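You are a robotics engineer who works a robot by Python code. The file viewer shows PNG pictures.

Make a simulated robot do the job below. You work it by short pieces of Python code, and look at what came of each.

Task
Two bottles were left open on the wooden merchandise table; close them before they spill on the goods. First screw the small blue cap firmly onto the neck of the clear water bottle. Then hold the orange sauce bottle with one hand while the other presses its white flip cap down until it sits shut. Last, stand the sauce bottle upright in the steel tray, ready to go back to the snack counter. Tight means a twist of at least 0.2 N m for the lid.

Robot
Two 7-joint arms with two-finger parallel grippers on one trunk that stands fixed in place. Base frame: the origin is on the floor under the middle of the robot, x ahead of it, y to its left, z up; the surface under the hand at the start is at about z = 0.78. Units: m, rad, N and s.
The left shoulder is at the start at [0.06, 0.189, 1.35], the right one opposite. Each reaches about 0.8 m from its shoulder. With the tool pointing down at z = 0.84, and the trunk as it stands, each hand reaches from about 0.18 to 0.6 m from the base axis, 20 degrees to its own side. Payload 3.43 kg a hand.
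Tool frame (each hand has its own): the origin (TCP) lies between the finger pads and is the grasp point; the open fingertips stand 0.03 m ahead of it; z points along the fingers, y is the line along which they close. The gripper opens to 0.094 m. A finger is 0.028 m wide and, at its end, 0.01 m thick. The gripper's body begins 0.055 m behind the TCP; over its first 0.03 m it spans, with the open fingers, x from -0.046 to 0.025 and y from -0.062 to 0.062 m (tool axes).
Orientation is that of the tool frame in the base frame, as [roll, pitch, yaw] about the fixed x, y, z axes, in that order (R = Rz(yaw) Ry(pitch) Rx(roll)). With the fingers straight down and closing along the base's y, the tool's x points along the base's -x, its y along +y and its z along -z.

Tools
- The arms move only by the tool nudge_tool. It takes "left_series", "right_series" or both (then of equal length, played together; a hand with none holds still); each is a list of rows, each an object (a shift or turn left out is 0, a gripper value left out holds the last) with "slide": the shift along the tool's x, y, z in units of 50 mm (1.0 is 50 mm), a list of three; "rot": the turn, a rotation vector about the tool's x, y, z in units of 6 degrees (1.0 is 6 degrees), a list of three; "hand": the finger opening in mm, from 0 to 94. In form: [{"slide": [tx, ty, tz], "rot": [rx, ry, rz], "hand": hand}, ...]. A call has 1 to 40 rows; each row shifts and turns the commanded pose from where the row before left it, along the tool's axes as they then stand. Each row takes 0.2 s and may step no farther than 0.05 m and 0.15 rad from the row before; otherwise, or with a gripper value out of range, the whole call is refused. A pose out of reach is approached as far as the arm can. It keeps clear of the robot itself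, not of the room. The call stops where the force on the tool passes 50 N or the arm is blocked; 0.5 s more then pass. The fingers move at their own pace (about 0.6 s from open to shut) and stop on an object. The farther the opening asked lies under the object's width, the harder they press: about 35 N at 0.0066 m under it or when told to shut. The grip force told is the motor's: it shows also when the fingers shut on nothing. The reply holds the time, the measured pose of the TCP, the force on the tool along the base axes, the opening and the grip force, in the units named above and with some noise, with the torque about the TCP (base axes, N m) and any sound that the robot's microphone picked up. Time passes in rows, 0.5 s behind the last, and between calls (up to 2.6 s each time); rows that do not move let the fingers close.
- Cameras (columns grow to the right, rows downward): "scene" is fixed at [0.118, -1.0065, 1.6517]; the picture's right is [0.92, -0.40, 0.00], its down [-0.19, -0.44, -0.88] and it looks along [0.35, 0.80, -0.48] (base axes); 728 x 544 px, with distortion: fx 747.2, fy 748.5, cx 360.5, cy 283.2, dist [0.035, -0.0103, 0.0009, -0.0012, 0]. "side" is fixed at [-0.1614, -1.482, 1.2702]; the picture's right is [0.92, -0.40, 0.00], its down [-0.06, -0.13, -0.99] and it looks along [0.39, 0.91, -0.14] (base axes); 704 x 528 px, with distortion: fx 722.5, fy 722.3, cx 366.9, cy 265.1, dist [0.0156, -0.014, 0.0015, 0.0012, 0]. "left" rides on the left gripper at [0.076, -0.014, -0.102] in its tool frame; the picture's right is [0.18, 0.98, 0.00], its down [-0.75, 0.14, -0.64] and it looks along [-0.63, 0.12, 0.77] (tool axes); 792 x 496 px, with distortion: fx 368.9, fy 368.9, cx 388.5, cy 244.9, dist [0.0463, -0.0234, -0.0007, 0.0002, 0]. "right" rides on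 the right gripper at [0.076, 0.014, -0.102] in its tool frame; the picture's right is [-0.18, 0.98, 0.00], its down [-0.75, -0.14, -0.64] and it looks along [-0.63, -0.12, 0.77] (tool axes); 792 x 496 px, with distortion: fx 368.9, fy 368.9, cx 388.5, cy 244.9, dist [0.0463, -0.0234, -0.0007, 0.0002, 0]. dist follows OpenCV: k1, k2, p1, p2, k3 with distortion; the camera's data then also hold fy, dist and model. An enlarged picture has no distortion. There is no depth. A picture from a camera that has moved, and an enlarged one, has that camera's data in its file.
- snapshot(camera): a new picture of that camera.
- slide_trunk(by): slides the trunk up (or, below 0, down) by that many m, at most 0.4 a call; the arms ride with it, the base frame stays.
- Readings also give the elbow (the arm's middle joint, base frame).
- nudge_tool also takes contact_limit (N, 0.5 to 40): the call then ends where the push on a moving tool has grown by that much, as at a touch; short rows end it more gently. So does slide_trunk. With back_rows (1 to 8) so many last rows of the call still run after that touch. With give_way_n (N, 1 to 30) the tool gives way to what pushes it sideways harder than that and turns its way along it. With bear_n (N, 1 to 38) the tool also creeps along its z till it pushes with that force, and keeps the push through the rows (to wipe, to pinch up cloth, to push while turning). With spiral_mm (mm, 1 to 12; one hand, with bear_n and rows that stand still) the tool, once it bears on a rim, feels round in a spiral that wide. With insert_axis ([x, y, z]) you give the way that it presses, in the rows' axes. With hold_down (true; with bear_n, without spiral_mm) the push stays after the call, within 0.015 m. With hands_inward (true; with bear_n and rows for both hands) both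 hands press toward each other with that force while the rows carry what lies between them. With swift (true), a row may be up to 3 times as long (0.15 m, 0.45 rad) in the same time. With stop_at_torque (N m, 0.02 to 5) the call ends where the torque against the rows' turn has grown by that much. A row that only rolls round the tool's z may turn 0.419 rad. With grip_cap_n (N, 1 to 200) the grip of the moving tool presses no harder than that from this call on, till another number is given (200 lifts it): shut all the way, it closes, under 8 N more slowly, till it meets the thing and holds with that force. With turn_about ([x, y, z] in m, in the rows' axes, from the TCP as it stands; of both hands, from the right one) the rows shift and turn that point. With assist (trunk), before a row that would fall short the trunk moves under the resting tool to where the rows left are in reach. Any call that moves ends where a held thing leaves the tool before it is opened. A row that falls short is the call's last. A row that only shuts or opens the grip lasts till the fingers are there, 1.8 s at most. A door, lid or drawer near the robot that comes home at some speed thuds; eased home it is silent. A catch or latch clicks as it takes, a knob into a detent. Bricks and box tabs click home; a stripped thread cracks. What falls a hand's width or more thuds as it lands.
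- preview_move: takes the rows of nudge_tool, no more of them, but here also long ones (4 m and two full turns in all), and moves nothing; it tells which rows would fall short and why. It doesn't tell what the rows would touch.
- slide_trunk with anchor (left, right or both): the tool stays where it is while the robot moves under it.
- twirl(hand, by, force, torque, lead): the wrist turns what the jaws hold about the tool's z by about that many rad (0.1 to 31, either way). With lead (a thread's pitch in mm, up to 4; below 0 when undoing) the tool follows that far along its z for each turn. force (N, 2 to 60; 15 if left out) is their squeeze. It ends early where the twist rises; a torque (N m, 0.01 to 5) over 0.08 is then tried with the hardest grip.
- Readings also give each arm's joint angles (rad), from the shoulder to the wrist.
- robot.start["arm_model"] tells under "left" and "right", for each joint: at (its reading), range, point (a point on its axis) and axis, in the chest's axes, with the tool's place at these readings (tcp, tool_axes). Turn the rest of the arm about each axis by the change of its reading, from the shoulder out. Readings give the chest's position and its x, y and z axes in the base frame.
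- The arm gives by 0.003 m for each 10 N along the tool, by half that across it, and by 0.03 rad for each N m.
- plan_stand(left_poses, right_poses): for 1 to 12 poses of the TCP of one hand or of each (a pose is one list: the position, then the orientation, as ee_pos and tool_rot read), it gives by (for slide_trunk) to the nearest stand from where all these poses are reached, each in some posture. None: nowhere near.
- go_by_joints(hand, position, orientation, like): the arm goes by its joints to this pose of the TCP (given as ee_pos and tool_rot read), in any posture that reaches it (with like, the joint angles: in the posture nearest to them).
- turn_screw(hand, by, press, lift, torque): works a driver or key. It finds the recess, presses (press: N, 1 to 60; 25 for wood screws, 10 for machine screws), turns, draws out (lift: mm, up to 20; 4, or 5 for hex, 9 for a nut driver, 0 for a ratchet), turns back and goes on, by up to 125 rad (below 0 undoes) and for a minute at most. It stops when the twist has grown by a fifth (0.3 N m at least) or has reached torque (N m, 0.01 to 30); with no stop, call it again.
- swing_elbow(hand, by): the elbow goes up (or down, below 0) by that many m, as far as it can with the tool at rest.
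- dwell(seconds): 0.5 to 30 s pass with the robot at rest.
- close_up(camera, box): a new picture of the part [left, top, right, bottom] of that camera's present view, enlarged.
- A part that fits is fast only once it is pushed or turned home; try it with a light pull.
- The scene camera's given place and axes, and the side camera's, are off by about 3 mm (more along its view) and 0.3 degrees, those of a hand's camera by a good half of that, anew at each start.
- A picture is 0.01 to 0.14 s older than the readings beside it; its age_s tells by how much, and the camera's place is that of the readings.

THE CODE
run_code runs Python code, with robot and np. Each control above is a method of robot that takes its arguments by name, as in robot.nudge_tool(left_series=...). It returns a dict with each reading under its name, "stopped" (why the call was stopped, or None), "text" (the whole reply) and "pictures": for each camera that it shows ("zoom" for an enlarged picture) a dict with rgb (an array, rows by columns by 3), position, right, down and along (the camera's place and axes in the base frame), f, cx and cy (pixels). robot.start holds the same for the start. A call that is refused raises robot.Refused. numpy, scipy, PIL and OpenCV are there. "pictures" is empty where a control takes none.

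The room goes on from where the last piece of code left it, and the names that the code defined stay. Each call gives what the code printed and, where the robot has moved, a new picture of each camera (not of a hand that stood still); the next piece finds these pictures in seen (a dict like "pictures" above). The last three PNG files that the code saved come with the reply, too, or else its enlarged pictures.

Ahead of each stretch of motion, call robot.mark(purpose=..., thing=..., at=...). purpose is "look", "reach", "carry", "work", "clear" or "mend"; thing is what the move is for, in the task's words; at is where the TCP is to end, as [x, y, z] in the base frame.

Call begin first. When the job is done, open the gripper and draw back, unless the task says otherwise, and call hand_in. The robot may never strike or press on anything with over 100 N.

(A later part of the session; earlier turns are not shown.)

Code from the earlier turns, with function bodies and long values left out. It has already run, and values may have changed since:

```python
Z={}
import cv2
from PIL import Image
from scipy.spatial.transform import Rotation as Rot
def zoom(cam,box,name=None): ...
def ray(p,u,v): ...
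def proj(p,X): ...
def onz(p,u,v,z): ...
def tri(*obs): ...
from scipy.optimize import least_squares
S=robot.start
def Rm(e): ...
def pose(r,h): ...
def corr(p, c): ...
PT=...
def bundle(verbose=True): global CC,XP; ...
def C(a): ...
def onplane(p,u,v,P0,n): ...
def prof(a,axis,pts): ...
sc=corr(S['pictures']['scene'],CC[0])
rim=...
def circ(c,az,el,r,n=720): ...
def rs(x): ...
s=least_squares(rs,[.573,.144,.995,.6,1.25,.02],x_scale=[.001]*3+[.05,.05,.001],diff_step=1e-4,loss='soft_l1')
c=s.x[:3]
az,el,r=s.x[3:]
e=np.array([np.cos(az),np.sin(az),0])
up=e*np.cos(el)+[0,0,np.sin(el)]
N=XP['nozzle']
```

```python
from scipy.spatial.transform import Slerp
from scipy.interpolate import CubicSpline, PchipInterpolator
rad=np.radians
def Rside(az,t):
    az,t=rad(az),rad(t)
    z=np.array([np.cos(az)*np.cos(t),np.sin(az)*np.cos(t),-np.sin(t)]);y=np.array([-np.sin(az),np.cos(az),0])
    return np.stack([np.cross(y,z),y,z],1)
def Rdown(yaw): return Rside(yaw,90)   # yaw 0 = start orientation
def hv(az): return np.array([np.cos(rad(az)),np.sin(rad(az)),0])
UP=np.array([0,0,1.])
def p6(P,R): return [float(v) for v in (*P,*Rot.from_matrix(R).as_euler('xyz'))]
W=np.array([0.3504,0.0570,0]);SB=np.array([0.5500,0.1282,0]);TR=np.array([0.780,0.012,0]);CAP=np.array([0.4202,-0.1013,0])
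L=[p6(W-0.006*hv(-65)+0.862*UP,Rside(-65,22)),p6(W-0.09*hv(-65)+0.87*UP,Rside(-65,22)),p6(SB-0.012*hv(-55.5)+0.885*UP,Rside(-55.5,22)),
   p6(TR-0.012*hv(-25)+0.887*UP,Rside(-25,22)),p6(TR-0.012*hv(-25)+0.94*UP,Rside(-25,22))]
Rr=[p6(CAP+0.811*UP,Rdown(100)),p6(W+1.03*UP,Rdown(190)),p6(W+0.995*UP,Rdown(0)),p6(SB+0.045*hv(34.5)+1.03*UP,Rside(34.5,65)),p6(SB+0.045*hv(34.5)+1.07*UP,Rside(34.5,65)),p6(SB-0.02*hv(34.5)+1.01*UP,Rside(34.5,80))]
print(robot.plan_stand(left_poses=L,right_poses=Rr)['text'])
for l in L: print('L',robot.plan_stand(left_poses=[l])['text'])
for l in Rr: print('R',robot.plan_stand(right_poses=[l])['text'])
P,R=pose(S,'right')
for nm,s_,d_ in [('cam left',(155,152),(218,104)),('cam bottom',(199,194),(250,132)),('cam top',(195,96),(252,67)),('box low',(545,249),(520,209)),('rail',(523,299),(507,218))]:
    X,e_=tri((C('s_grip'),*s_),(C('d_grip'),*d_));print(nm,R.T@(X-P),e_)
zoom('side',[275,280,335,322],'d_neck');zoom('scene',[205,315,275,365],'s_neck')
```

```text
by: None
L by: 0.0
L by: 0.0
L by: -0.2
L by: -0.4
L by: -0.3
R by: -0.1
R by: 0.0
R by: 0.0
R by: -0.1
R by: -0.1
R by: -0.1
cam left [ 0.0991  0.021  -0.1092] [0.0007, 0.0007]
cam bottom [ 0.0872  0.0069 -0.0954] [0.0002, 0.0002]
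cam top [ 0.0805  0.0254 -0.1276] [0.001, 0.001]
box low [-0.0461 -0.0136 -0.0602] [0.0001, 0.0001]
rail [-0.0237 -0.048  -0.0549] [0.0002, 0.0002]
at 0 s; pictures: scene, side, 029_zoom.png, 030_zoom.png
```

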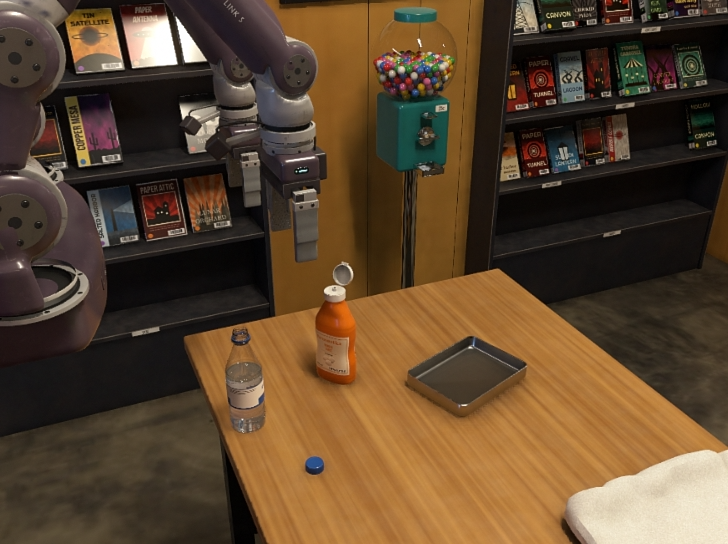

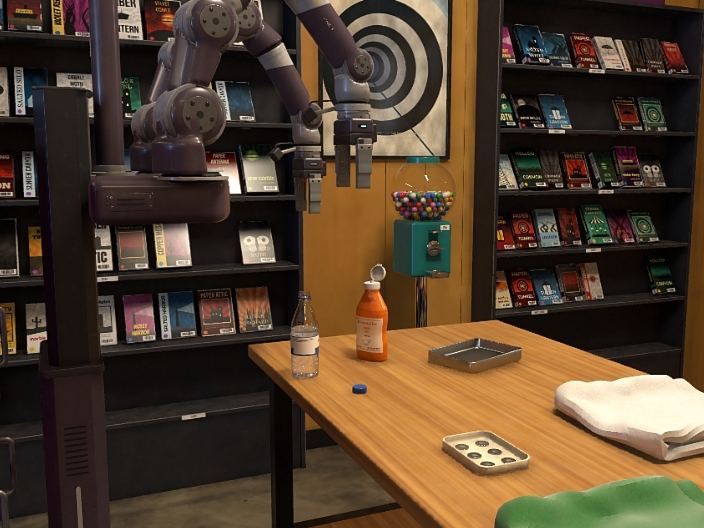

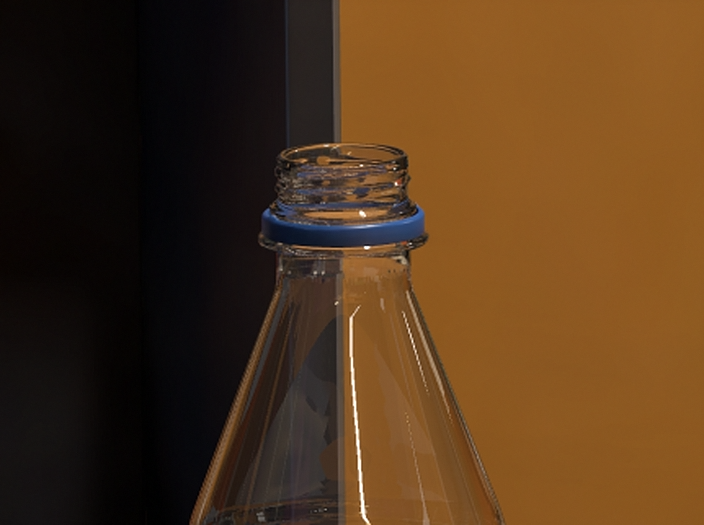

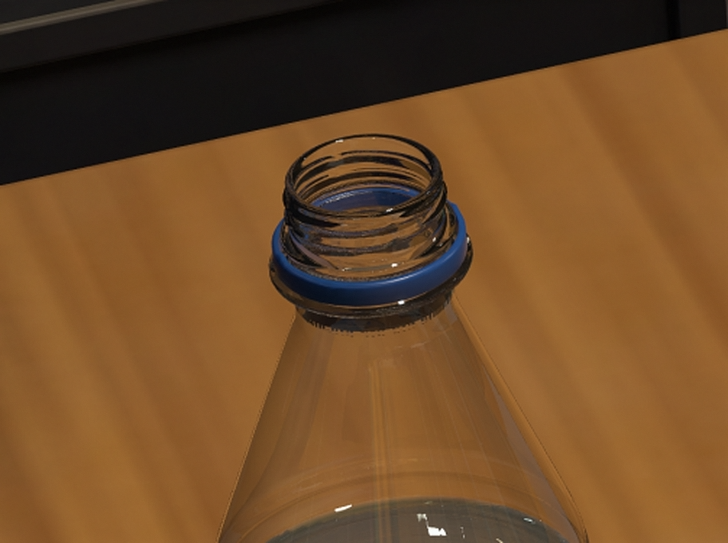

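```python
AM=S['arm_model']
def fk(h,q,cz):
    m=AM[h];T=np.eye(4);pts=[]
    for i in range(7):
        a=np.array(m['axis'][i]);a=a/np.linalg.norm(a);p=np.array(m['point'][i])
        pts.append(T[:3,:3]@p+T[:3,3])
        r=Rot.from_rotvec(a*(q[i]-m['at'][i])).as_matrix();M=np.eye(4);M[:3,:3]=r;M[:3,3]=p-r@p;T=T@M
    o=np.array([0.0021,0,cz])
    return T[:3,:3]@m['tcp']+T[:3,3]+o,T[:3,:3]@np.array(m['tool_axes']).T,np.array(pts)+o
def ik(h,P,R,cz,q0=None,mg=0.08):
    m=AM[h];rg=np.array(m['range']);q0=np.array(m['at'] if q0 is None else q0)
    def f(q):
        p,r,_=fk(h,q,cz);return np.concatenate([(p-P)*100,Rot.from_matrix(r.T@R).as_rotvec()*20,(q-q0)*0.02])
    s=least_squares(f,np.clip(q0,rg[:,0]+mg+.001,rg[:,1]-mg-.001),bounds=(rg[:,0]+mg,rg[:,1]-mg))
    return s.x,np.linalg.norm(s.fun[:6])/100
for cz in [1.15,1.10,1.05]:
    print(cz)
    for h,PP in [('left',L),('right',Rr)]:
        for l in PP:
            q,e_=ik(h,np.array(l[:3]),Rm(l[3:]),cz);print(' ',h,np.round(l[:3],3),q.round(2),round(e_,4))
for x,y in [(0.78,0.012),(0.765,0.01),(0.75,0.005)]:
  for az,t in [(-25,22),(-14,20),(-14,15)]:
    print(x,az,t,robot.plan_stand(left_poses=[p6(np.array([x,y,0.887])-0.012*hv(az),Rside(az,t))])['text'])
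```

```text
1.15
  left [0.348 0.062 0.862] [ 0.22  0.86  0.8   1.84 -1.23 -1.29 -0.37] 0.0
  left [0.312 0.139 0.87 ] [ 0.62  0.93  0.66  1.96 -1.58 -1.15 -0.44] 0.0
  left [0.543 0.138 0.885] [ 0.28  1.06  0.36  1.52 -1.33 -1.13  0.22] 0.0
  left [0.769 0.017 0.887] [-0.17  1.59 -0.04  0.74 -0.67 -0.41  0.53] 0.0
  left [0.769 0.017 0.94 ] [-0.17  1.4   0.01  0.89 -0.67 -0.41  0.52] 0.0
  right [ 0.42  -0.101  0.811] [-0.24  0.85  0.39  1.69  0.    0.21 -1.51] 0.0
  right [0.35  0.057 1.03 ] [-0.55  0.54 -0.22  2.27  0.57  0.44  2.92] 0.0628
  right [0.35  0.057 0.995] [-0.7   0.45  0.21  1.85  0.    0.63  0.7 ] 0.0
  right [0.587 0.154 1.03 ] [-0.57  1.   -0.04  1.06  0.02  0.69 -0.04] 0.0
  right [0.587 0.154 1.07 ] [-0.57  0.96 -0.07  1.02  0.02  0.79 -0.04] 0.0
  right [0.534 0.117 1.01 ] [-0.57  1.02 -0.19  1.26  0.01  0.88 -0.03] 0.0
1.1
  left [0.348 0.062 0.862] [ 0.22  0.68  0.78  1.99 -1.25 -1.27 -0.32] 0.0
  left [0.312 0.139 0.87 ] [ 0.62  0.76  0.62  2.12 -1.6  -1.15 -0.38] 0.0
  left [0.543 0.138 0.885] [ 0.21  0.27  1.58  0.65  1.63  0.88 -2.43] 0.0315
  left [0.769 0.017 0.887] [-0.17  1.41  0.01  0.88 -0.67 -0.41  0.52] 0.0
  left [0.769 0.017 0.94 ] [-0.17  1.27  0.01  0.99 -0.72 -0.38  0.58] 0.0
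  right [ 0.42  -0.101  0.811] [-0.24  0.72  0.36  1.78  0.    0.29 -1.51] 0.0
  right [0.35  0.057 1.03 ] [-0.51  0.43 -0.22  2.23  0.51  0.6   2.92] 0.0746
  right [0.35  0.057 0.995] [-0.7   0.37  0.15  1.84  0.    0.78  0.7 ] 0.0
  right [0.587 0.154 1.03 ] [-0.57  0.96 -0.08  1.01  0.02  0.82 -0.04] 0.0
  right [0.587 0.154 1.07 ] [-0.57  0.97 -0.22  1.05  0.02  0.88 -0.04] 0.0047
  right [0.534 0.117 1.01 ] [-0.57  0.92 -0.22  1.33  0.01  0.88 -0.03] 0.0123
1.05
  left [0.348 0.062 0.862] [ 0.22  0.52  0.71  2.15 -1.27 -1.24 -0.23] 0.0
  left [0.312 0.139 0.87 ] [ 0.62  0.59  0.55  2.26 -1.64 -1.15 -0.28] 0.0
  left [0.543 0.138 0.885] [ 0.21  0.08  1.58  0.76  1.59  0.88 -2.34] 0.0309
  left [0.769 0.017 0.887] [-0.17  1.27  0.01  0.98 -0.72 -0.38  0.58] 0.0
  left [0.769 0.017 0.94 ] [-0.17  1.17 -0.02  1.05 -0.84 -0.34  0.71] 0.0
  right [ 0.42  -0.101  0.811] [-0.24  0.59  0.32  1.84  0.    0.39 -1.51] 0.0
  right [0.35  0.057 1.03 ] [-0.47  0.34 -0.22  2.15  0.46  0.78  2.92] 0.0856
  right [0.35  0.057 0.995] [-0.7   0.46 -0.22  2.    0.    0.88  0.7 ] 0.0047
  right [0.587 0.154 1.03 ] [-0.57  0.95 -0.22  1.06  0.02  0.88 -0.04] 0.0074
  right [0.587 0.154 1.07 ] [-0.57  0.88 -0.22  1.08  0.02  0.88 -0.04] 0.0186
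  right [0.534 0.117 1.01 ] [-0.57  0.81 -0.22  1.37  0.01  0.88 -0.03] 0.0263
0.78 -25 22 by: -0.4
0.78 -14 20 by: -0.4
0.78 -14 15 by: -0.4
0.765 -25 22 by: -0.4
0.765 -14 20 by: -0.4
0.765 -14 15 by: -0.4
0.75 -25 22 by: -0.4
0.75 -14 20 by: -0.4
0.75 -14 15 by: -0.4
at 0 s; pictures: scene, side
```

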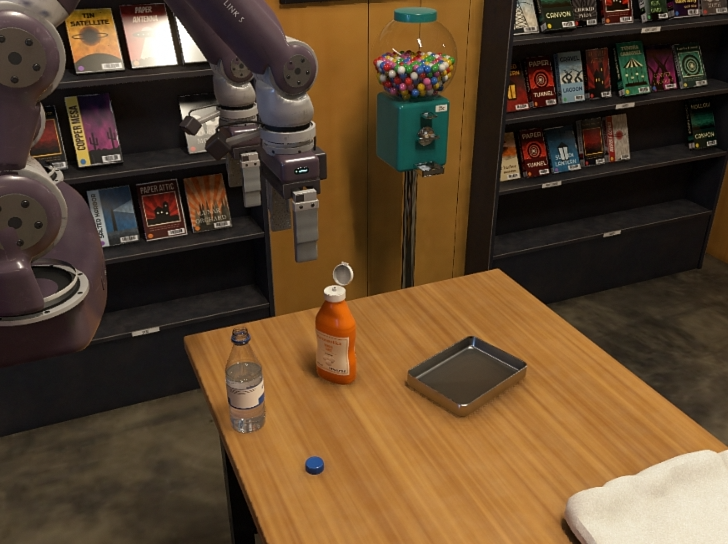

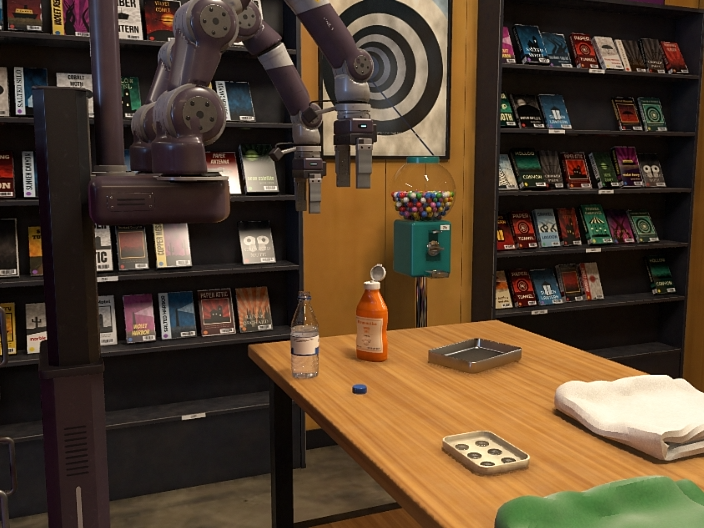

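```python
def torows(P0,R0,poses,hands=None):
    rows=[];P,R=P0,R0
    for i,(P1,R1) in enumerate(poses):
        r={'slide':[float(v) for v in R.T@(P1-P)/0.05],'rot':[float(v) for v in Rot.from_matrix(R.T@R1).as_rotvec()/rad(6)]}
        if hands is not None and hands[i] is not None: r['hand']=float(hands[i])
        rows.append(r);P,R=P1,R1
    return rows
dz=0.2*UP
LP=[(W-0.09*hv(-60)+0.87*UP,Rside(-60,20)),(W-0.008*hv(-60)+0.862*UP,Rside(-60,20)),(W-0.09*hv(-60)+0.87*UP,Rside(-60,20)),
    (SB-0.1*hv(-55.5)+0.885*UP,Rside(-55.5,20)),(SB-0.014*hv(-55.5)+0.885*UP,Rside(-55.5,20)),(SB-0.014*hv(-55.5)+0.94*UP,Rside(-55.5,20)),
    (TR-0.014*hv(-25)+0.94*UP,Rside(-25,20)),(TR-0.014*hv(-25)+0.885*UP,Rside(-25,20)),(TR-0.1*hv(-25)+0.92*UP,Rside(-25,20))]
r=robot.preview_move(left_series=torows(*pose(S,'left'),[(p+dz,R) for p,R in LP]));print(r['text'])
RP=[(CAP+0.86*UP,Rdown(80)),(CAP+0.811*UP,Rdown(90)),(CAP+1.0*UP,Rdown(140)),(W+1.03*UP,Rdown(190)),(W+1.0*UP,Rdown(190)),(W+1.0*UP,Rdown(60)),(W+1.0*UP,Rdown(-60)),(W+1.0*UP,Rdown(-120)),(W+1.07*UP,Rdown(-90)),
    (SB+0.045*hv(34.5)+1.07*UP,Rside(34.5,65)),(SB+0.045*hv(34.5)+1.03*UP,Rside(34.5,65)),(SB-0.02*hv(34.5)+1.01*UP,Rside(34.5,75))]
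r=robot.preview_move(right_series=torows(*pose(S,'right'),[(p+dz,R) for p,R in RP]));print(r['text'])
PT['neck']=[('s_neck',364,174),('d_neck',343,156.5)]
bundle(False)
```

```text
left hand would fall short: row 1, 2, 3, 4, 5, 6, 7 (row 1: joint 6, 7 at its end (1 is at the shoulder); short by 0.039 m and 0.349 rad; another posture of the arm reaches the last pose; with assist the robot looks for a place from which the rows are in reach)
every row is in reach
[[-0.0015 -0.0061 -0.0008  0.0002 -0.0023 -0.0037]
 [-0.002  -0.0008 -0.0021  0.0021 -0.0028 -0.0045]
 [-0.0012  0.0006 -0.0011  0.0005  0.      0.0028]
 [-0.      0.0005 -0.      0.0006  0.      0.0006]]
nozzle [0.5499 0.1283 0.9789] [0.001  0.0016 0.0012]
tab [0.5798 0.1485 1.0159] [0.001  0.0015 0.0011]
cap [ 0.4202 -0.1013  0.7918] [0.0012 0.0016 0.0015]
neck [0.3505 0.0575 0.9764] [0.001  0.0024 0.0013]
tipout [ 0.     -0.0569  0.0299] [0.0004 0.0013 0.0007]
tipin [0.0003 0.0471 0.0305] [0.0004 0.0009 0.0007]
led [ 0.0065 -0.0498 -0.0887] [0.0009 0.0024 0.0008]
scr [-0.0002 -0.0644 -0.0487] [0.0004 0.0017 0.0008]
at 0 s; pictures: scene, side
```

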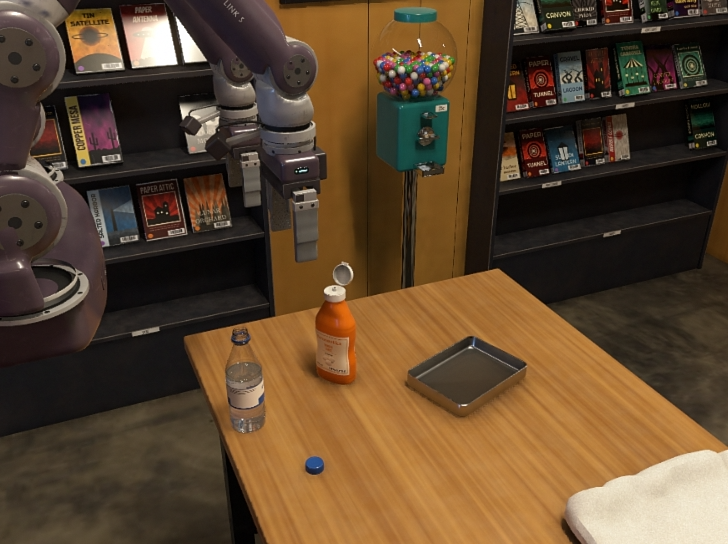

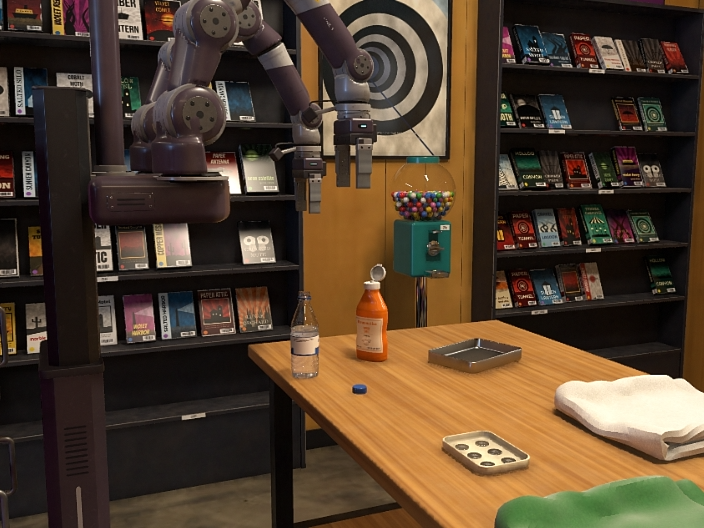

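```python
W=np.array([0.3505,0.0575,0])
def ss(x): x=np.clip(x,0,1);return x*x*(3-2*x)
AZW,TW=-60,20
preW=W-0.085*hv(AZW)+0.872*UP
q0=np.array(AM['left']['at']);q1,e_=ik('left',preW,Rside(AZW,TW),1.15,[0.6,0.93,0.66,1.96,-1.58,-1.15,-0.44]);print(q1,e_)
def leftpath(s):
    w=np.array([ss((s-0.1)/0.9),s,s,min(1,s*1.0),ss((s-0.3)/0.7),1-(1-s)**2,s])
    P,R,pts=fk('left',q0+(q1-q0)*w,1.15)
    return P,R,pts,q0+(q1-q0)*w
for s_ in np.linspace(0,1,11):
    P,R,pts,q=leftpath(s_);print(round(s_,1),P,'wrist',pts[5],'z',R[:,2],q[4:].round(2))
LP0=[leftpath(s_)[:2] for s_ in np.linspace(0,1,21)[1:]]
r=robot.preview_move(left_series=torows(*pose(S,'left'),[(p+dz,R) for p,R in LP0+LP[1:]]));print(r['text'])
```

```text
[ 0.6263  0.938   0.7153  1.9783 -1.4899 -1.2156 -0.5212] 6.068733875707941e-08
0.0 [0.4184 0.2327 0.979 ] wrist [0.418  0.2326 1.184 ] z [ 0.0018  0.0003 -1.    ] [ 0.    0.56 -0.12]
0.1 [0.4589 0.2377 0.9516] wrist [0.4118 0.2318 1.1511] z [ 0.2299  0.0284 -0.9728] [ 0.    0.22 -0.16]
0.2 [0.4864 0.2486 0.9331] wrist [0.4017 0.2366 1.1194] z [ 0.4131  0.0582 -0.9088] [ 0.   -0.08 -0.2 ]
0.3 [0.4995 0.2713 0.9192] wrist [0.3872 0.2501 1.0894] z [ 0.5479  0.1032 -0.8302] [-0.   -0.35 -0.24]
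0.4 [0.5003 0.2929 0.9066] wrist [0.3679 0.2681 1.0612] z [ 0.6457  0.1205 -0.754 ] [-0.08 -0.58 -0.28]
0.5 [0.492  0.2936 0.8931] wrist [0.3443 0.2866 1.035 ] z [ 0.7207  0.0338 -0.6925] [-0.3  -0.77 -0.32]
0.6 [0.4714 0.2706 0.8798] wrist [0.3172 0.3021 1.0112] z [ 0.7517 -0.1537 -0.6413] [-0.59 -0.93 -0.36]
0.7 [0.4356 0.232  0.8714] wrist [0.2886 0.3119 0.9899] z [ 0.7168 -0.39   -0.578 ] [-0.9  -1.06 -0.4 ]
0.8 [0.389  0.1905 0.8709] wrist [0.2603 0.3147 0.9711] z [ 0.6276 -0.6057 -0.489 ] [-1.19 -1.14 -0.44]
0.9 [0.3428 0.1558 0.8745] wrist [0.2343 0.3098 0.9552] z [ 0.5291 -0.7516 -0.394 ] [-1.41 -1.2  -0.48]
1.0 [0.308  0.1311 0.872 ] wrist [0.2116 0.2979 0.9421] z [ 0.4698 -0.8138 -0.342 ] [-1.49 -1.22 -0.52]
every row is in reach
at 0 s; pictures: scene, side
```

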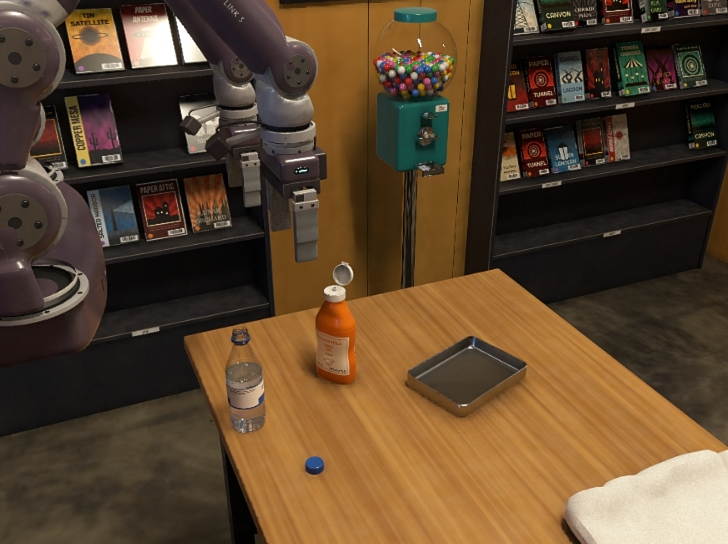

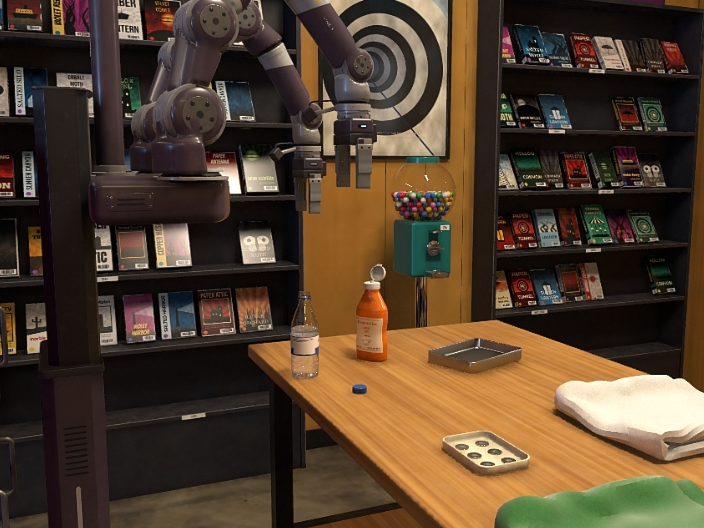

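```python
P0=np.array(S['left_ee_pos'])-dz
def leftpath2(s,P0=P0,k=0.0):
    Pj,R,_,_=leftpath(s)
    w=np.array([s**2.4,s**2.8,1-(1-s)**1.3])
    return (1-k)*(P0+(preW-P0)*w)+k*Pj,R
for k in [0.0,0.3]:
    LP0=[leftpath2(s_,k=k) for s_ in np.linspace(0,1,21)[1:]]
    q=q0.copy()
    for i,(p,R) in enumerate(LP0):
        q,e_=ik('left',p,R,1.15,q)
        if i%2: print(p,q.round(2),round(e_,4))
    r=robot.preview_move(left_series=torows(*pose(S,'left'),[(p+dz,R) for p,R in LP0+LP[1:]]));print(k,r['text'])
```

```text
[0.4183 0.2328 0.9623] [ 0.12  0.28  0.46  2.    0.    0.17 -0.16] 0.0
[0.4164 0.2319 0.9494] [ 0.12  0.26  0.52  2.13  0.05 -0.2  -0.23] 0.0
[0.4125 0.2295 0.9371] [ 0.08  0.26  0.64  2.17  0.12 -0.52 -0.26] 0.0
[0.4064 0.2252 0.9253] [ 0.06  0.29  0.76  2.17  0.12 -0.79 -0.29] 0.0
[0.3977 0.2184 0.914 ] [ 0.12  0.33  0.86  2.15 -0.06 -1.01 -0.35] 0.0
[0.3862 0.2086 0.9034] [ 0.29  0.39  0.93  2.11 -0.41 -1.13 -0.46] 0.0
[0.3717 0.1955 0.8936] [ 0.49  0.49  0.93  2.04 -0.84 -1.15 -0.52] 0.0
[0.3539 0.1785 0.8848] [ 0.61  0.63  0.9   1.94 -1.22 -1.15 -0.49] 0.0
[0.3327 0.1571 0.8772] [ 0.64  0.75  0.88  1.86 -1.45 -1.18 -0.44] 0.0
[0.308  0.1311 0.872 ] [ 0.63  0.81  0.91  1.85 -1.51 -1.21 -0.45] 0.0
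0.0 every row is in reach
[0.4305 0.2343 0.9591] [ 0.12  0.32  0.45  1.96  0.    0.18 -0.16] 0.0
[0.4374 0.2369 0.9445] [ 0.12  0.27  0.59  2.    0.05 -0.15 -0.23] 0.0
[0.4386 0.242  0.9317] [ 0.12  0.28  0.69  2.02  0.08 -0.44 -0.26] 0.0
[0.4346 0.2455 0.9197] [ 0.13  0.3   0.8   2.03  0.05 -0.7  -0.3 ] 0.0
[0.426  0.2409 0.9078] [ 0.21  0.34  0.88  2.01 -0.15 -0.9  -0.35] 0.0
[0.4118 0.2272 0.8963] [ 0.34  0.4   0.94  1.98 -0.48 -1.03 -0.42] 0.0
[0.3908 0.2064 0.887 ] [ 0.49  0.49  0.95  1.93 -0.87 -1.09 -0.45] 0.0
[0.3644 0.1821 0.8806] [ 0.59  0.61  0.93  1.87 -1.22 -1.13 -0.44] 0.0
[0.3358 0.1567 0.8764] [ 0.63  0.71  0.93  1.82 -1.45 -1.18 -0.42] 0.0
[0.308  0.1311 0.872 ] [ 0.63  0.77  0.96  1.81 -1.52 -1.21 -0.43] 0.0
0.3 every row is in reach
at 0 s; pictures: scene, side
```

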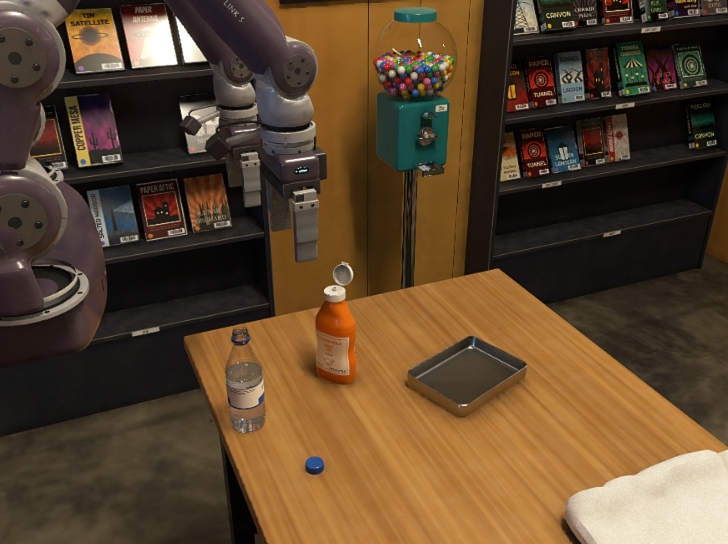

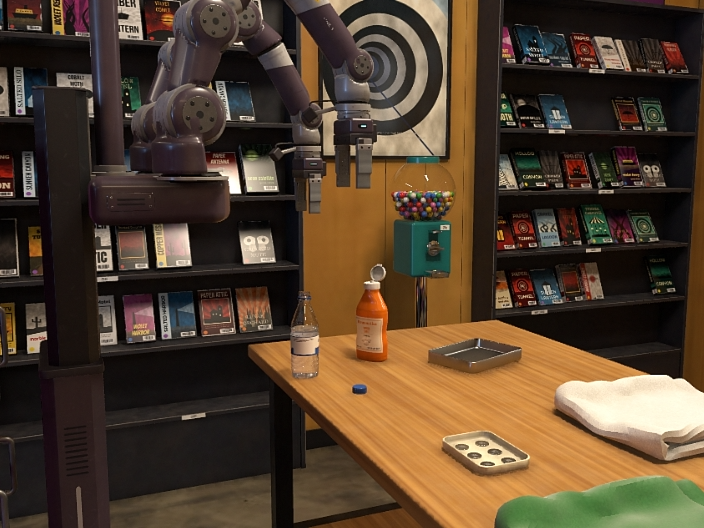

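```python
robot.mark(purpose='reach',thing='small blue cap',at=[0.389,-0.14,1.05])
r=robot.slide_trunk(by=-0.2);print(r['text']);last=r
```

```text
clock: 3.0
left_ee_pos: [0.4196, 0.2328, 0.9779]
left_tool_rot: [-3.14, -0.004, -3.141]
left_contact_force: [0.9, 0.6, 0.2]
left_ft_torque: [0.0, -0.01, -0.01]
left_gripper_width: 0.094
left_finger_force: 0.0
left_joint angles: [0.124, 0.37, 0.353, 1.862, 0.0, 0.557, -0.122]
left_elbow: [0.2474, 0.2122, 1.3954]
right_ee_pos: [0.388, -0.1393, 1.0503]
right_tool_rot: [3.141, -0.002, -3.14]
right_contact_force: [0.3, 0.3, 0.1]
right_ft_torque: [0.02, 0.01, 0.01]
right_gripper_width: 0.0939
right_finger_force: 0.0
right_joint angles: [-0.147, 0.213, 0.19, 2.026, 0.0, 0.712, 0.147]
right_elbow: [0.1865, -0.1716, 1.4368]
trunk travel left (down, up): [-0.722, 0.268]
chest position: [0.0023, 0.0002, 1.1499]
chest axes: [[1.0, 0.0, -0.0013], [0.0, 1.0, -0.0003], [0.0013, 0.0003, 1.0]]
at 3 s; pictures: scene, right, left, side
```

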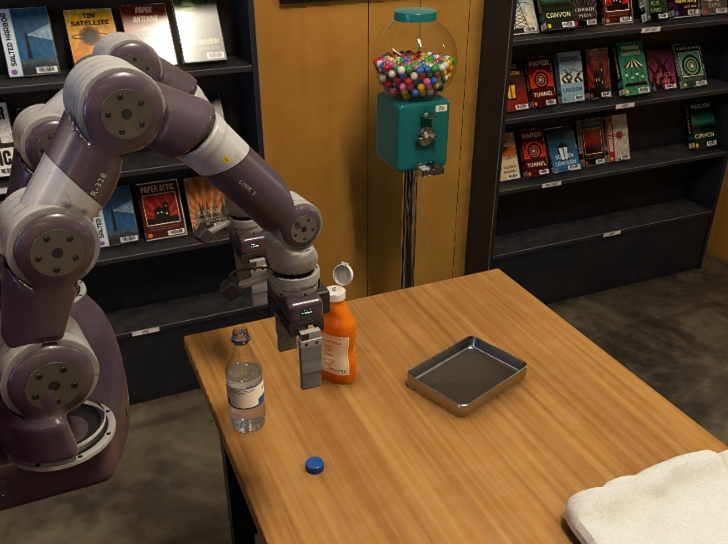

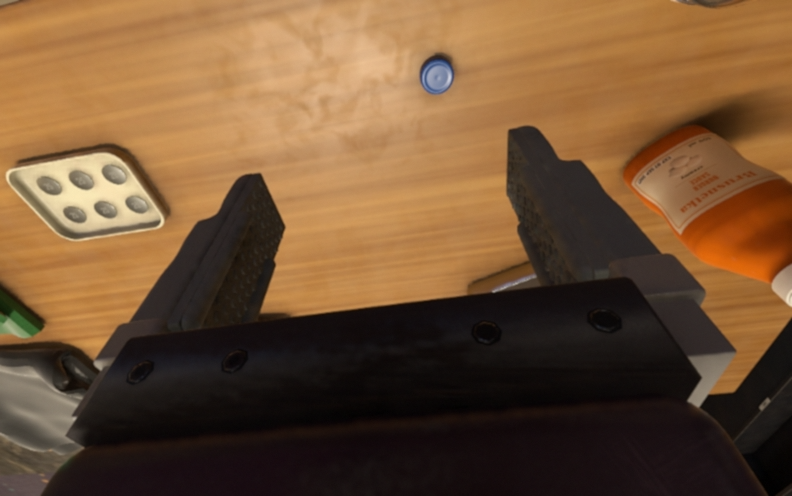

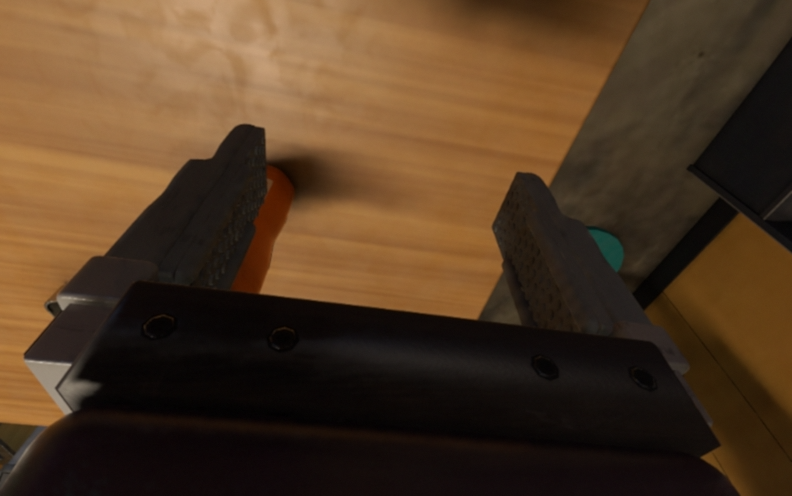

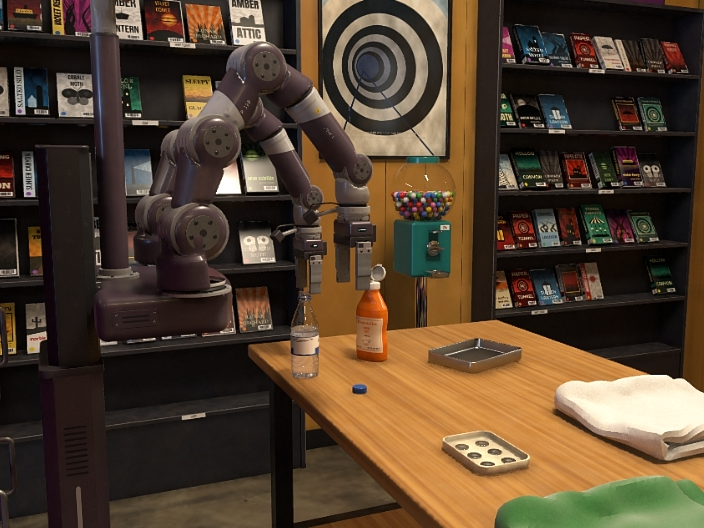

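```python
zoom('right',[392,45,482,105],'r_cap2')
CMD={'left':(np.array([0.4190,0.2329,0.9772]),Rm(last['left_tool_rot'])),'right':(np.array([0.3883,-0.1400,1.0503]),Rm(last['right_tool_rot']))}
def timing(fs,v=0.035,w=0.125,ramp=3,nmin=2):
    sd=np.linspace(0,1,201);d=np.zeros(200)+1e-6
    for f in fs:
        ps=[f(s) for s in sd]
        dp=np.array([np.linalg.norm(b[0]-a[0]) for a,b in zip(ps,ps[1:])])/v
        dr=np.array([Rot.from_matrix(a[1].T@b[1]).magnitude() for a,b in zip(ps,ps[1:])])/w
        d=np.maximum(d,np.maximum(dp,dr))
    cum=np.concatenate([[0],np.cumsum(d)]);n=nmin
    while True:
        i=np.arange(n)+0.5;pr=np.minimum(1,np.minimum(i,n-i)/ramp)
        if pr.sum()>=cum[-1]:break
        n+=1
    return np.interp(np.cumsum(pr)/pr.sum()*cum[-1],cum,sd)
def line(h,P1,R1=None):
    P0,R0=CMD[h];R1=R0 if R1 is None else R1;rv=Rot.from_matrix(R0.T@R1).as_rotvec()
    return lambda s:(P0+(np.array(P1)-P0)*s,R0@Rot.from_rotvec(rv*s).as_matrix())
def plan(paths,hands={},**kw):
    sv=timing(list(paths.values()),**kw);out={};ends={}
    for h,f in paths.items():
        ps=[f(s) for s in sv];hd=hands.get(h)
        out[h+'_series']=torows(*CMD[h],ps,None if hd is None else [hd(s) if callable(hd) else hd for s in sv]);ends[h]=ps[-1]
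    return out,ends
def go(pl,**kw):
    global last
    out,ends=pl;r=robot.nudge_tool(**out,**kw);last=r;CMD.update(ends);print(r['text']);print('stopped',r['stopped'])
    for h in ends:
        P,R=pose(r,h);print(h,'err mm',((P-CMD[h][0])*1000).round(1),'rot',Rot.from_matrix(R@CMD[h][1].T).as_rotvec())
    return r
def fixstart(h,f):
    # blend any small start mismatch away along the path
    P0,R0=CMD[h];Pa,Ra=f(0);rv=Rot.from_matrix(R0@Ra.T).as_rotvec()
    def g(s):
        P,R=f(s);return P+(P0-Pa)*(1-s),Rot.from_rotvec(rv*(1-s)).as_matrix()@Rot.from_matrix(R).as_matrix()
    return g
fl=fixstart('left',lambda s:leftpath2(s,k=0.1))
fr=line('right',CAP+0.85*UP,Rdown(100))
pl=plan({'left':fl,'right':fr},{'right':lambda s:94-44*min(1,s*1.5)})
print(len(pl[0]['left_series']));pv=robot.preview_move(**pl[0])['text'];print(pv)
if 'every row' in pv:
    robot.mark(purpose='reach',thing='small blue cap (right hand) and clear water bottle (left hand)',at=[float(v) for v in CAP+0.85*UP])
    go(pl)
```

```text
20
every row is in reach
clock: 8.2
left_ee_pos: [0.3072, 0.1319, 0.8714]
left_tool_rot: [3.126, 1.226, 2.084]
left_contact_force: [-0.4, -0.7, 0.1]
left_ft_torque: [0.01, -0.03, -0.03]
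left_gripper_width: 0.094
left_finger_force: 0.0
left_joint angles: [0.632, 0.813, 0.901, 1.864, -1.511, -1.216, -0.473]
left_elbow: [0.2752, 0.3474, 1.1993]
right_ee_pos: [0.4211, -0.1012, 0.8505]
right_tool_rot: [3.141, -0.007, -1.4]
right_contact_force: [-0.6, -0.2, 0.4]
right_ft_torque: [-0.02, -0.02, 0.0]
right_gripper_width: 0.0491
right_finger_force: 0.0
right_joint angles: [-0.239, 0.723, 0.391, 1.752, -0.019, 0.276, -1.485]
right_elbow: [0.3191, -0.1253, 1.3064]
left joints allow a turn about the tool's z of: [2.793, -3.665]
right joints allow a turn about the tool's z of: [4.363, -1.396]
trunk travel left (down, up): [-0.722, 0.268]
chest position: [0.0006, 0.0008, 1.149]
chest axes: [[1.0, 0.0, -0.0015], [0.0, 1.0, -0.0007], [0.0015, 0.0007, 1.0]]
stopped None
left err mm [-0.8  0.8 -0.6] rot [-0.0011 -0.0067  0.0043]
right err mm [0.9 0.1 0.5] rot [-0.007  -0.0006 -0.0037]
at 8 s; pictures: scene, right, left, side, 052_zoom.png
```

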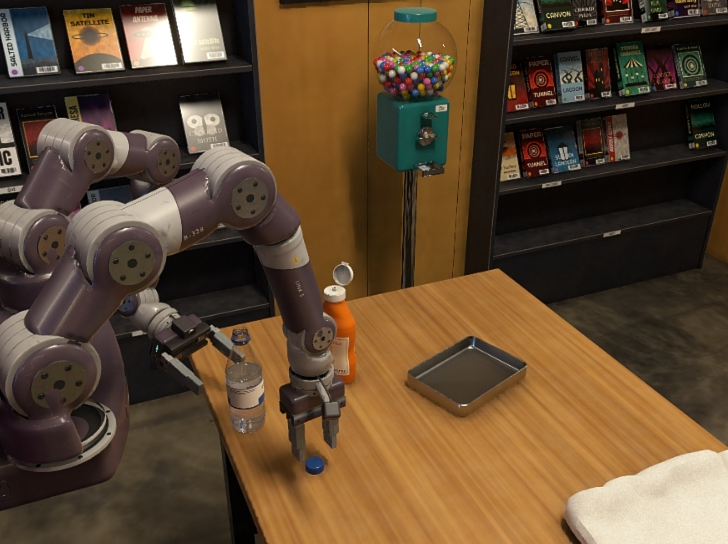

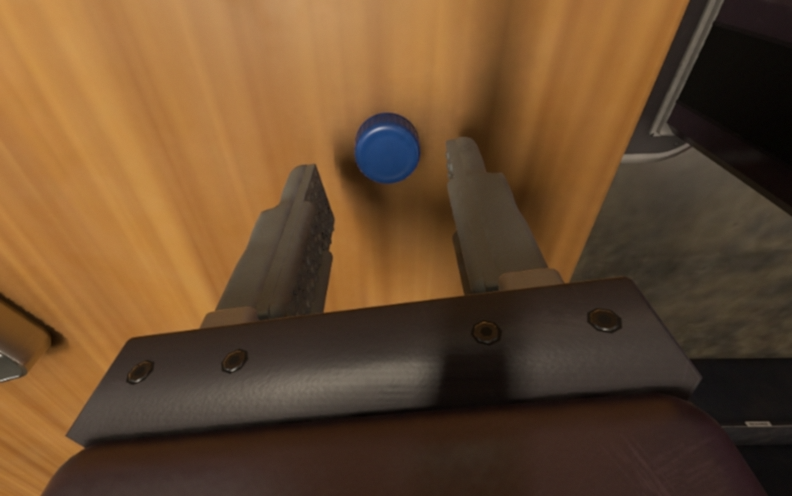

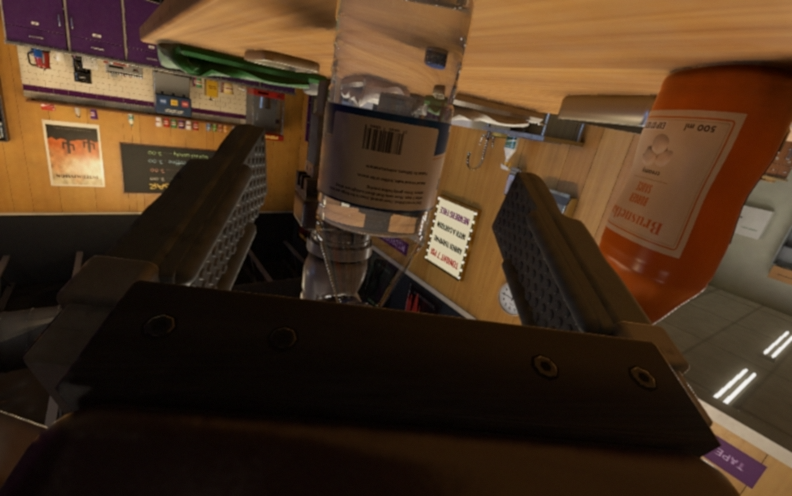

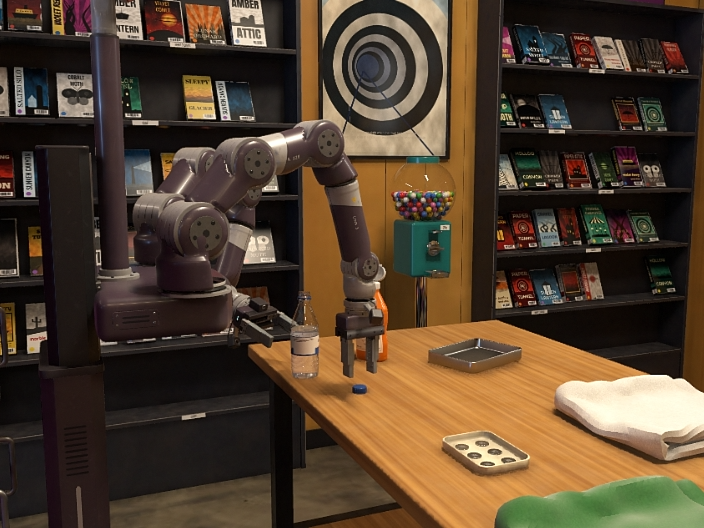

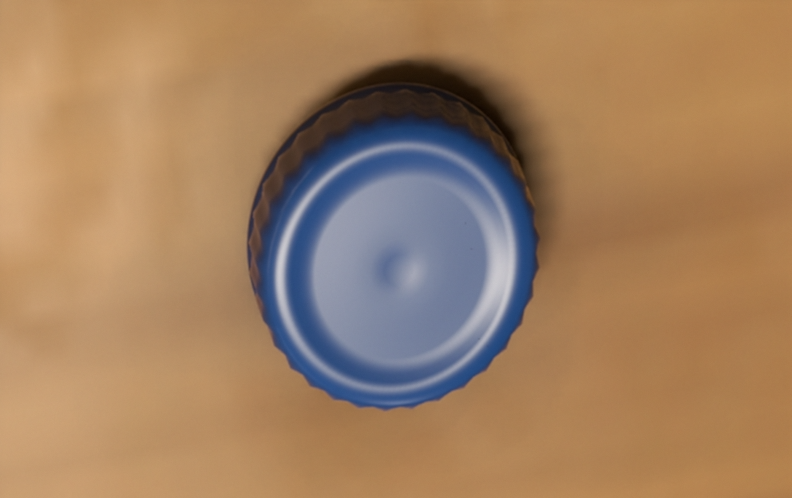

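```python
def avgpic(cam,box=None,name=None,n=6):
    ps=[]
    for i in range(n):
        r=robot.snapshot(camera=cam);ps.append(r['pictures'][cam])
    p=dict(zoom(cam,box) if box else ps[-1])
    for k in ['position','right','down','along']: p[k]=np.mean([q[k] for q in ps],0)
    if name: Z[name]=p
    print(cam,'pos sd',np.std([q['position'] for q in ps],0),list(r.keys()))
    return p
def hcirc(c,r,n=120):
    t=np.linspace(0,2*np.pi,n);return np.array(c)+r*np.stack([np.cos(t),np.sin(t),0*t],1)
def overlay(a,curves,fn,gain=1.0):
    p=C(a);im=np.clip(np.array(p['rgb']).astype(float)*gain,0,255).astype(np.uint8).copy()
    for i,cv_ in enumerate(curves):
        q=proj(p,cv_);cv2.polylines(im,[np.round(q*16).astype(np.int32)],False,[(0,255,0),(255,0,255),(0,255,255),(255,255,0)][i%4],1,cv2.LINE_AA,4)
    Image.fromarray(im).save(fn)
def tips(P,R,w):
    return [P+np.array([[x,s*y,0.03] for x,y in [(-.014,w/2),(.014,w/2),(.014,w/2+.01),(-.014,w/2+.01),(-.014,w/2)]])@R.T for s in (1,-1)]
avgpic('right',[270,80,510,230],'r_cap3');avgpic('left',None,'l_w');zoom('side',[320,345,400,405],'d_cap3')
c=XP['cap']
cur=[hcirc(c,0.0145),hcirc(c-0.0125*UP,0.0157)]+tips(*pose(last,'right'),0.0491)
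overlay('r_cap3',cur,'a.png');overlay('d_cap3',cur,'c.png')
overlay('l_w',[hcirc(W+z*UP,0.0323) for z in (0.779,0.8334,0.877)]+tips(*pose(last,'left'),0.094),'b.png',1.5)
```

```text
right pos sd [0. 0. 0.] ['stopped', 'text', 'taken', 'pictures']
left pos sd [0. 0. 0.] ['stopped', 'text', 'taken', 'pictures']
at 8 s; pictures: a.png, c.png, b.png
```

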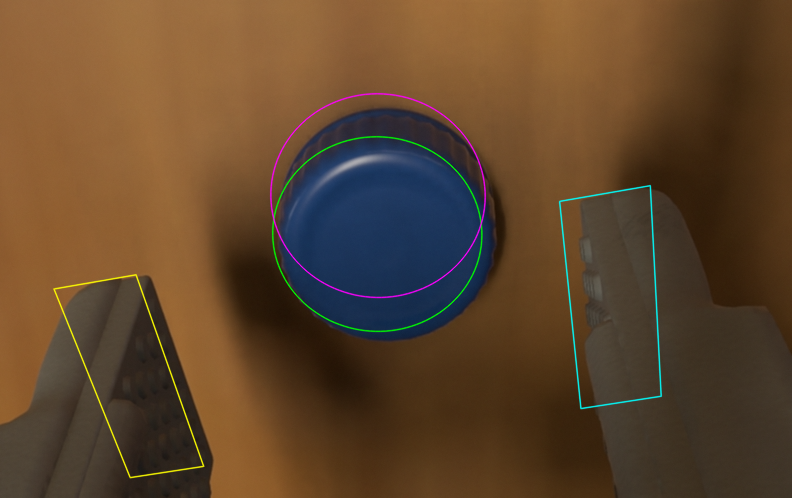

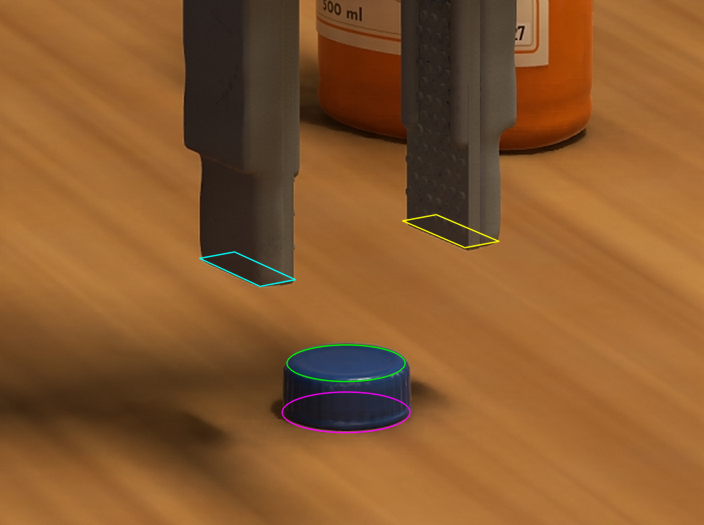

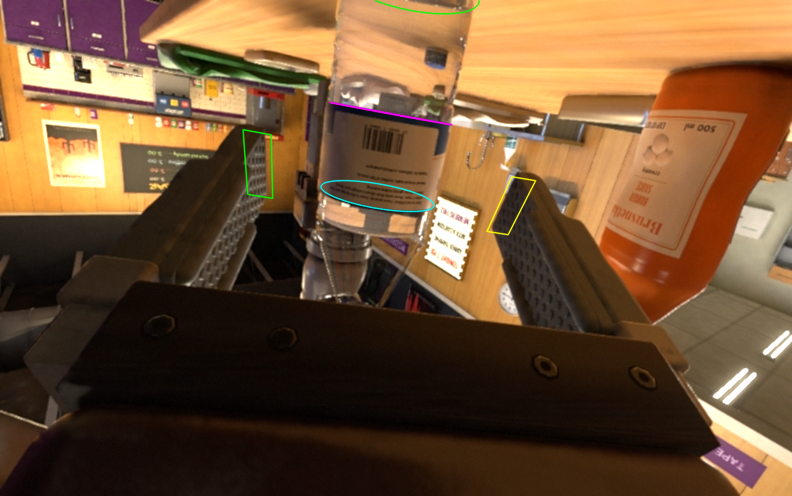

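```python
for rd,pp,h in [(S,S['pictures']['right'],'right'),(S,Z['r_cap'],'right'),(S,Z['r_lid'],'right'),(last,last['pictures'].get('right'),'right'),(last,seen['right'],'right'),(last,Z['r_cap3'],'right'),(S,S['pictures']['left'],'left'),(last,last['pictures'].get('left'),'left'),(last,seen['left'],'left'),(last,Z['l_w'],'left')]:
    if pp is None: continue
    P,R=pose(rd,h);print(h,pp['position'],R.T@(pp['position']-P),R.T@pp['along'],R.T@pp['right'])
for h in ['left','right']:
    P,R,_=fk(h,last[h+'_joint angles'],1.1496);print(h,P,last[h+'_ee_pos'])
zoom('right',[60,280,720,440],'r_body');zoom('left',[60,280,720,440],'l_body');zoom('scene',[270,420,360,485],'s_cap3')
overlay('s_cap3',cur,'a.png');Image.fromarray(Z['r_body']['rgb']).save('b.png')
```

```text
right [ 0.3118 -0.1245  1.3531] [ 0.0774  0.0159 -0.1029] [-0.6309 -0.1215  0.7664] [-0.1852  0.9828  0.0034]
right [ 0.3118 -0.1245  1.3531] [ 0.0774  0.0159 -0.1029] [-0.6309 -0.1215  0.7664] [-0.1852  0.9828  0.0034]
right [ 0.3118 -0.1245  1.3531] [ 0.0774  0.0159 -0.1029] [-0.6309 -0.1215  0.7664] [-0.1852  0.9828  0.0034]
right [ 0.4178 -0.1789  0.9517] [ 0.0767  0.0165 -0.1007] [-0.6326 -0.117   0.7656] [-0.1836  0.983  -0.0016]
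right [ 0.4178 -0.1789  0.9517] [ 0.0767  0.0165 -0.1007] [-0.6326 -0.117   0.7656] [-0.1836  0.983  -0.0016]
left [0.3432 0.2179 1.2781] [ 0.0759 -0.0152 -0.1023] [-0.6323  0.119   0.7655] [ 0.1837  0.983  -0.0011]
left [0.2327 0.2298 0.8323] [ 0.078  -0.0153 -0.1017] [-0.6305  0.1163  0.7675] [0.1838 0.983  0.002 ]
left [0.2327 0.2298 0.8323] [ 0.078  -0.0153 -0.1017] [-0.6305  0.1163  0.7675] [0.1838 0.983  0.002 ]
left [0.3069 0.1311 0.8735] [0.3072, 0.1319, 0.8714]
right [ 0.4199 -0.1026  0.8527] [0.4211, -0.1012, 0.8505]
at 8 s; pictures: a.png, b.png
```

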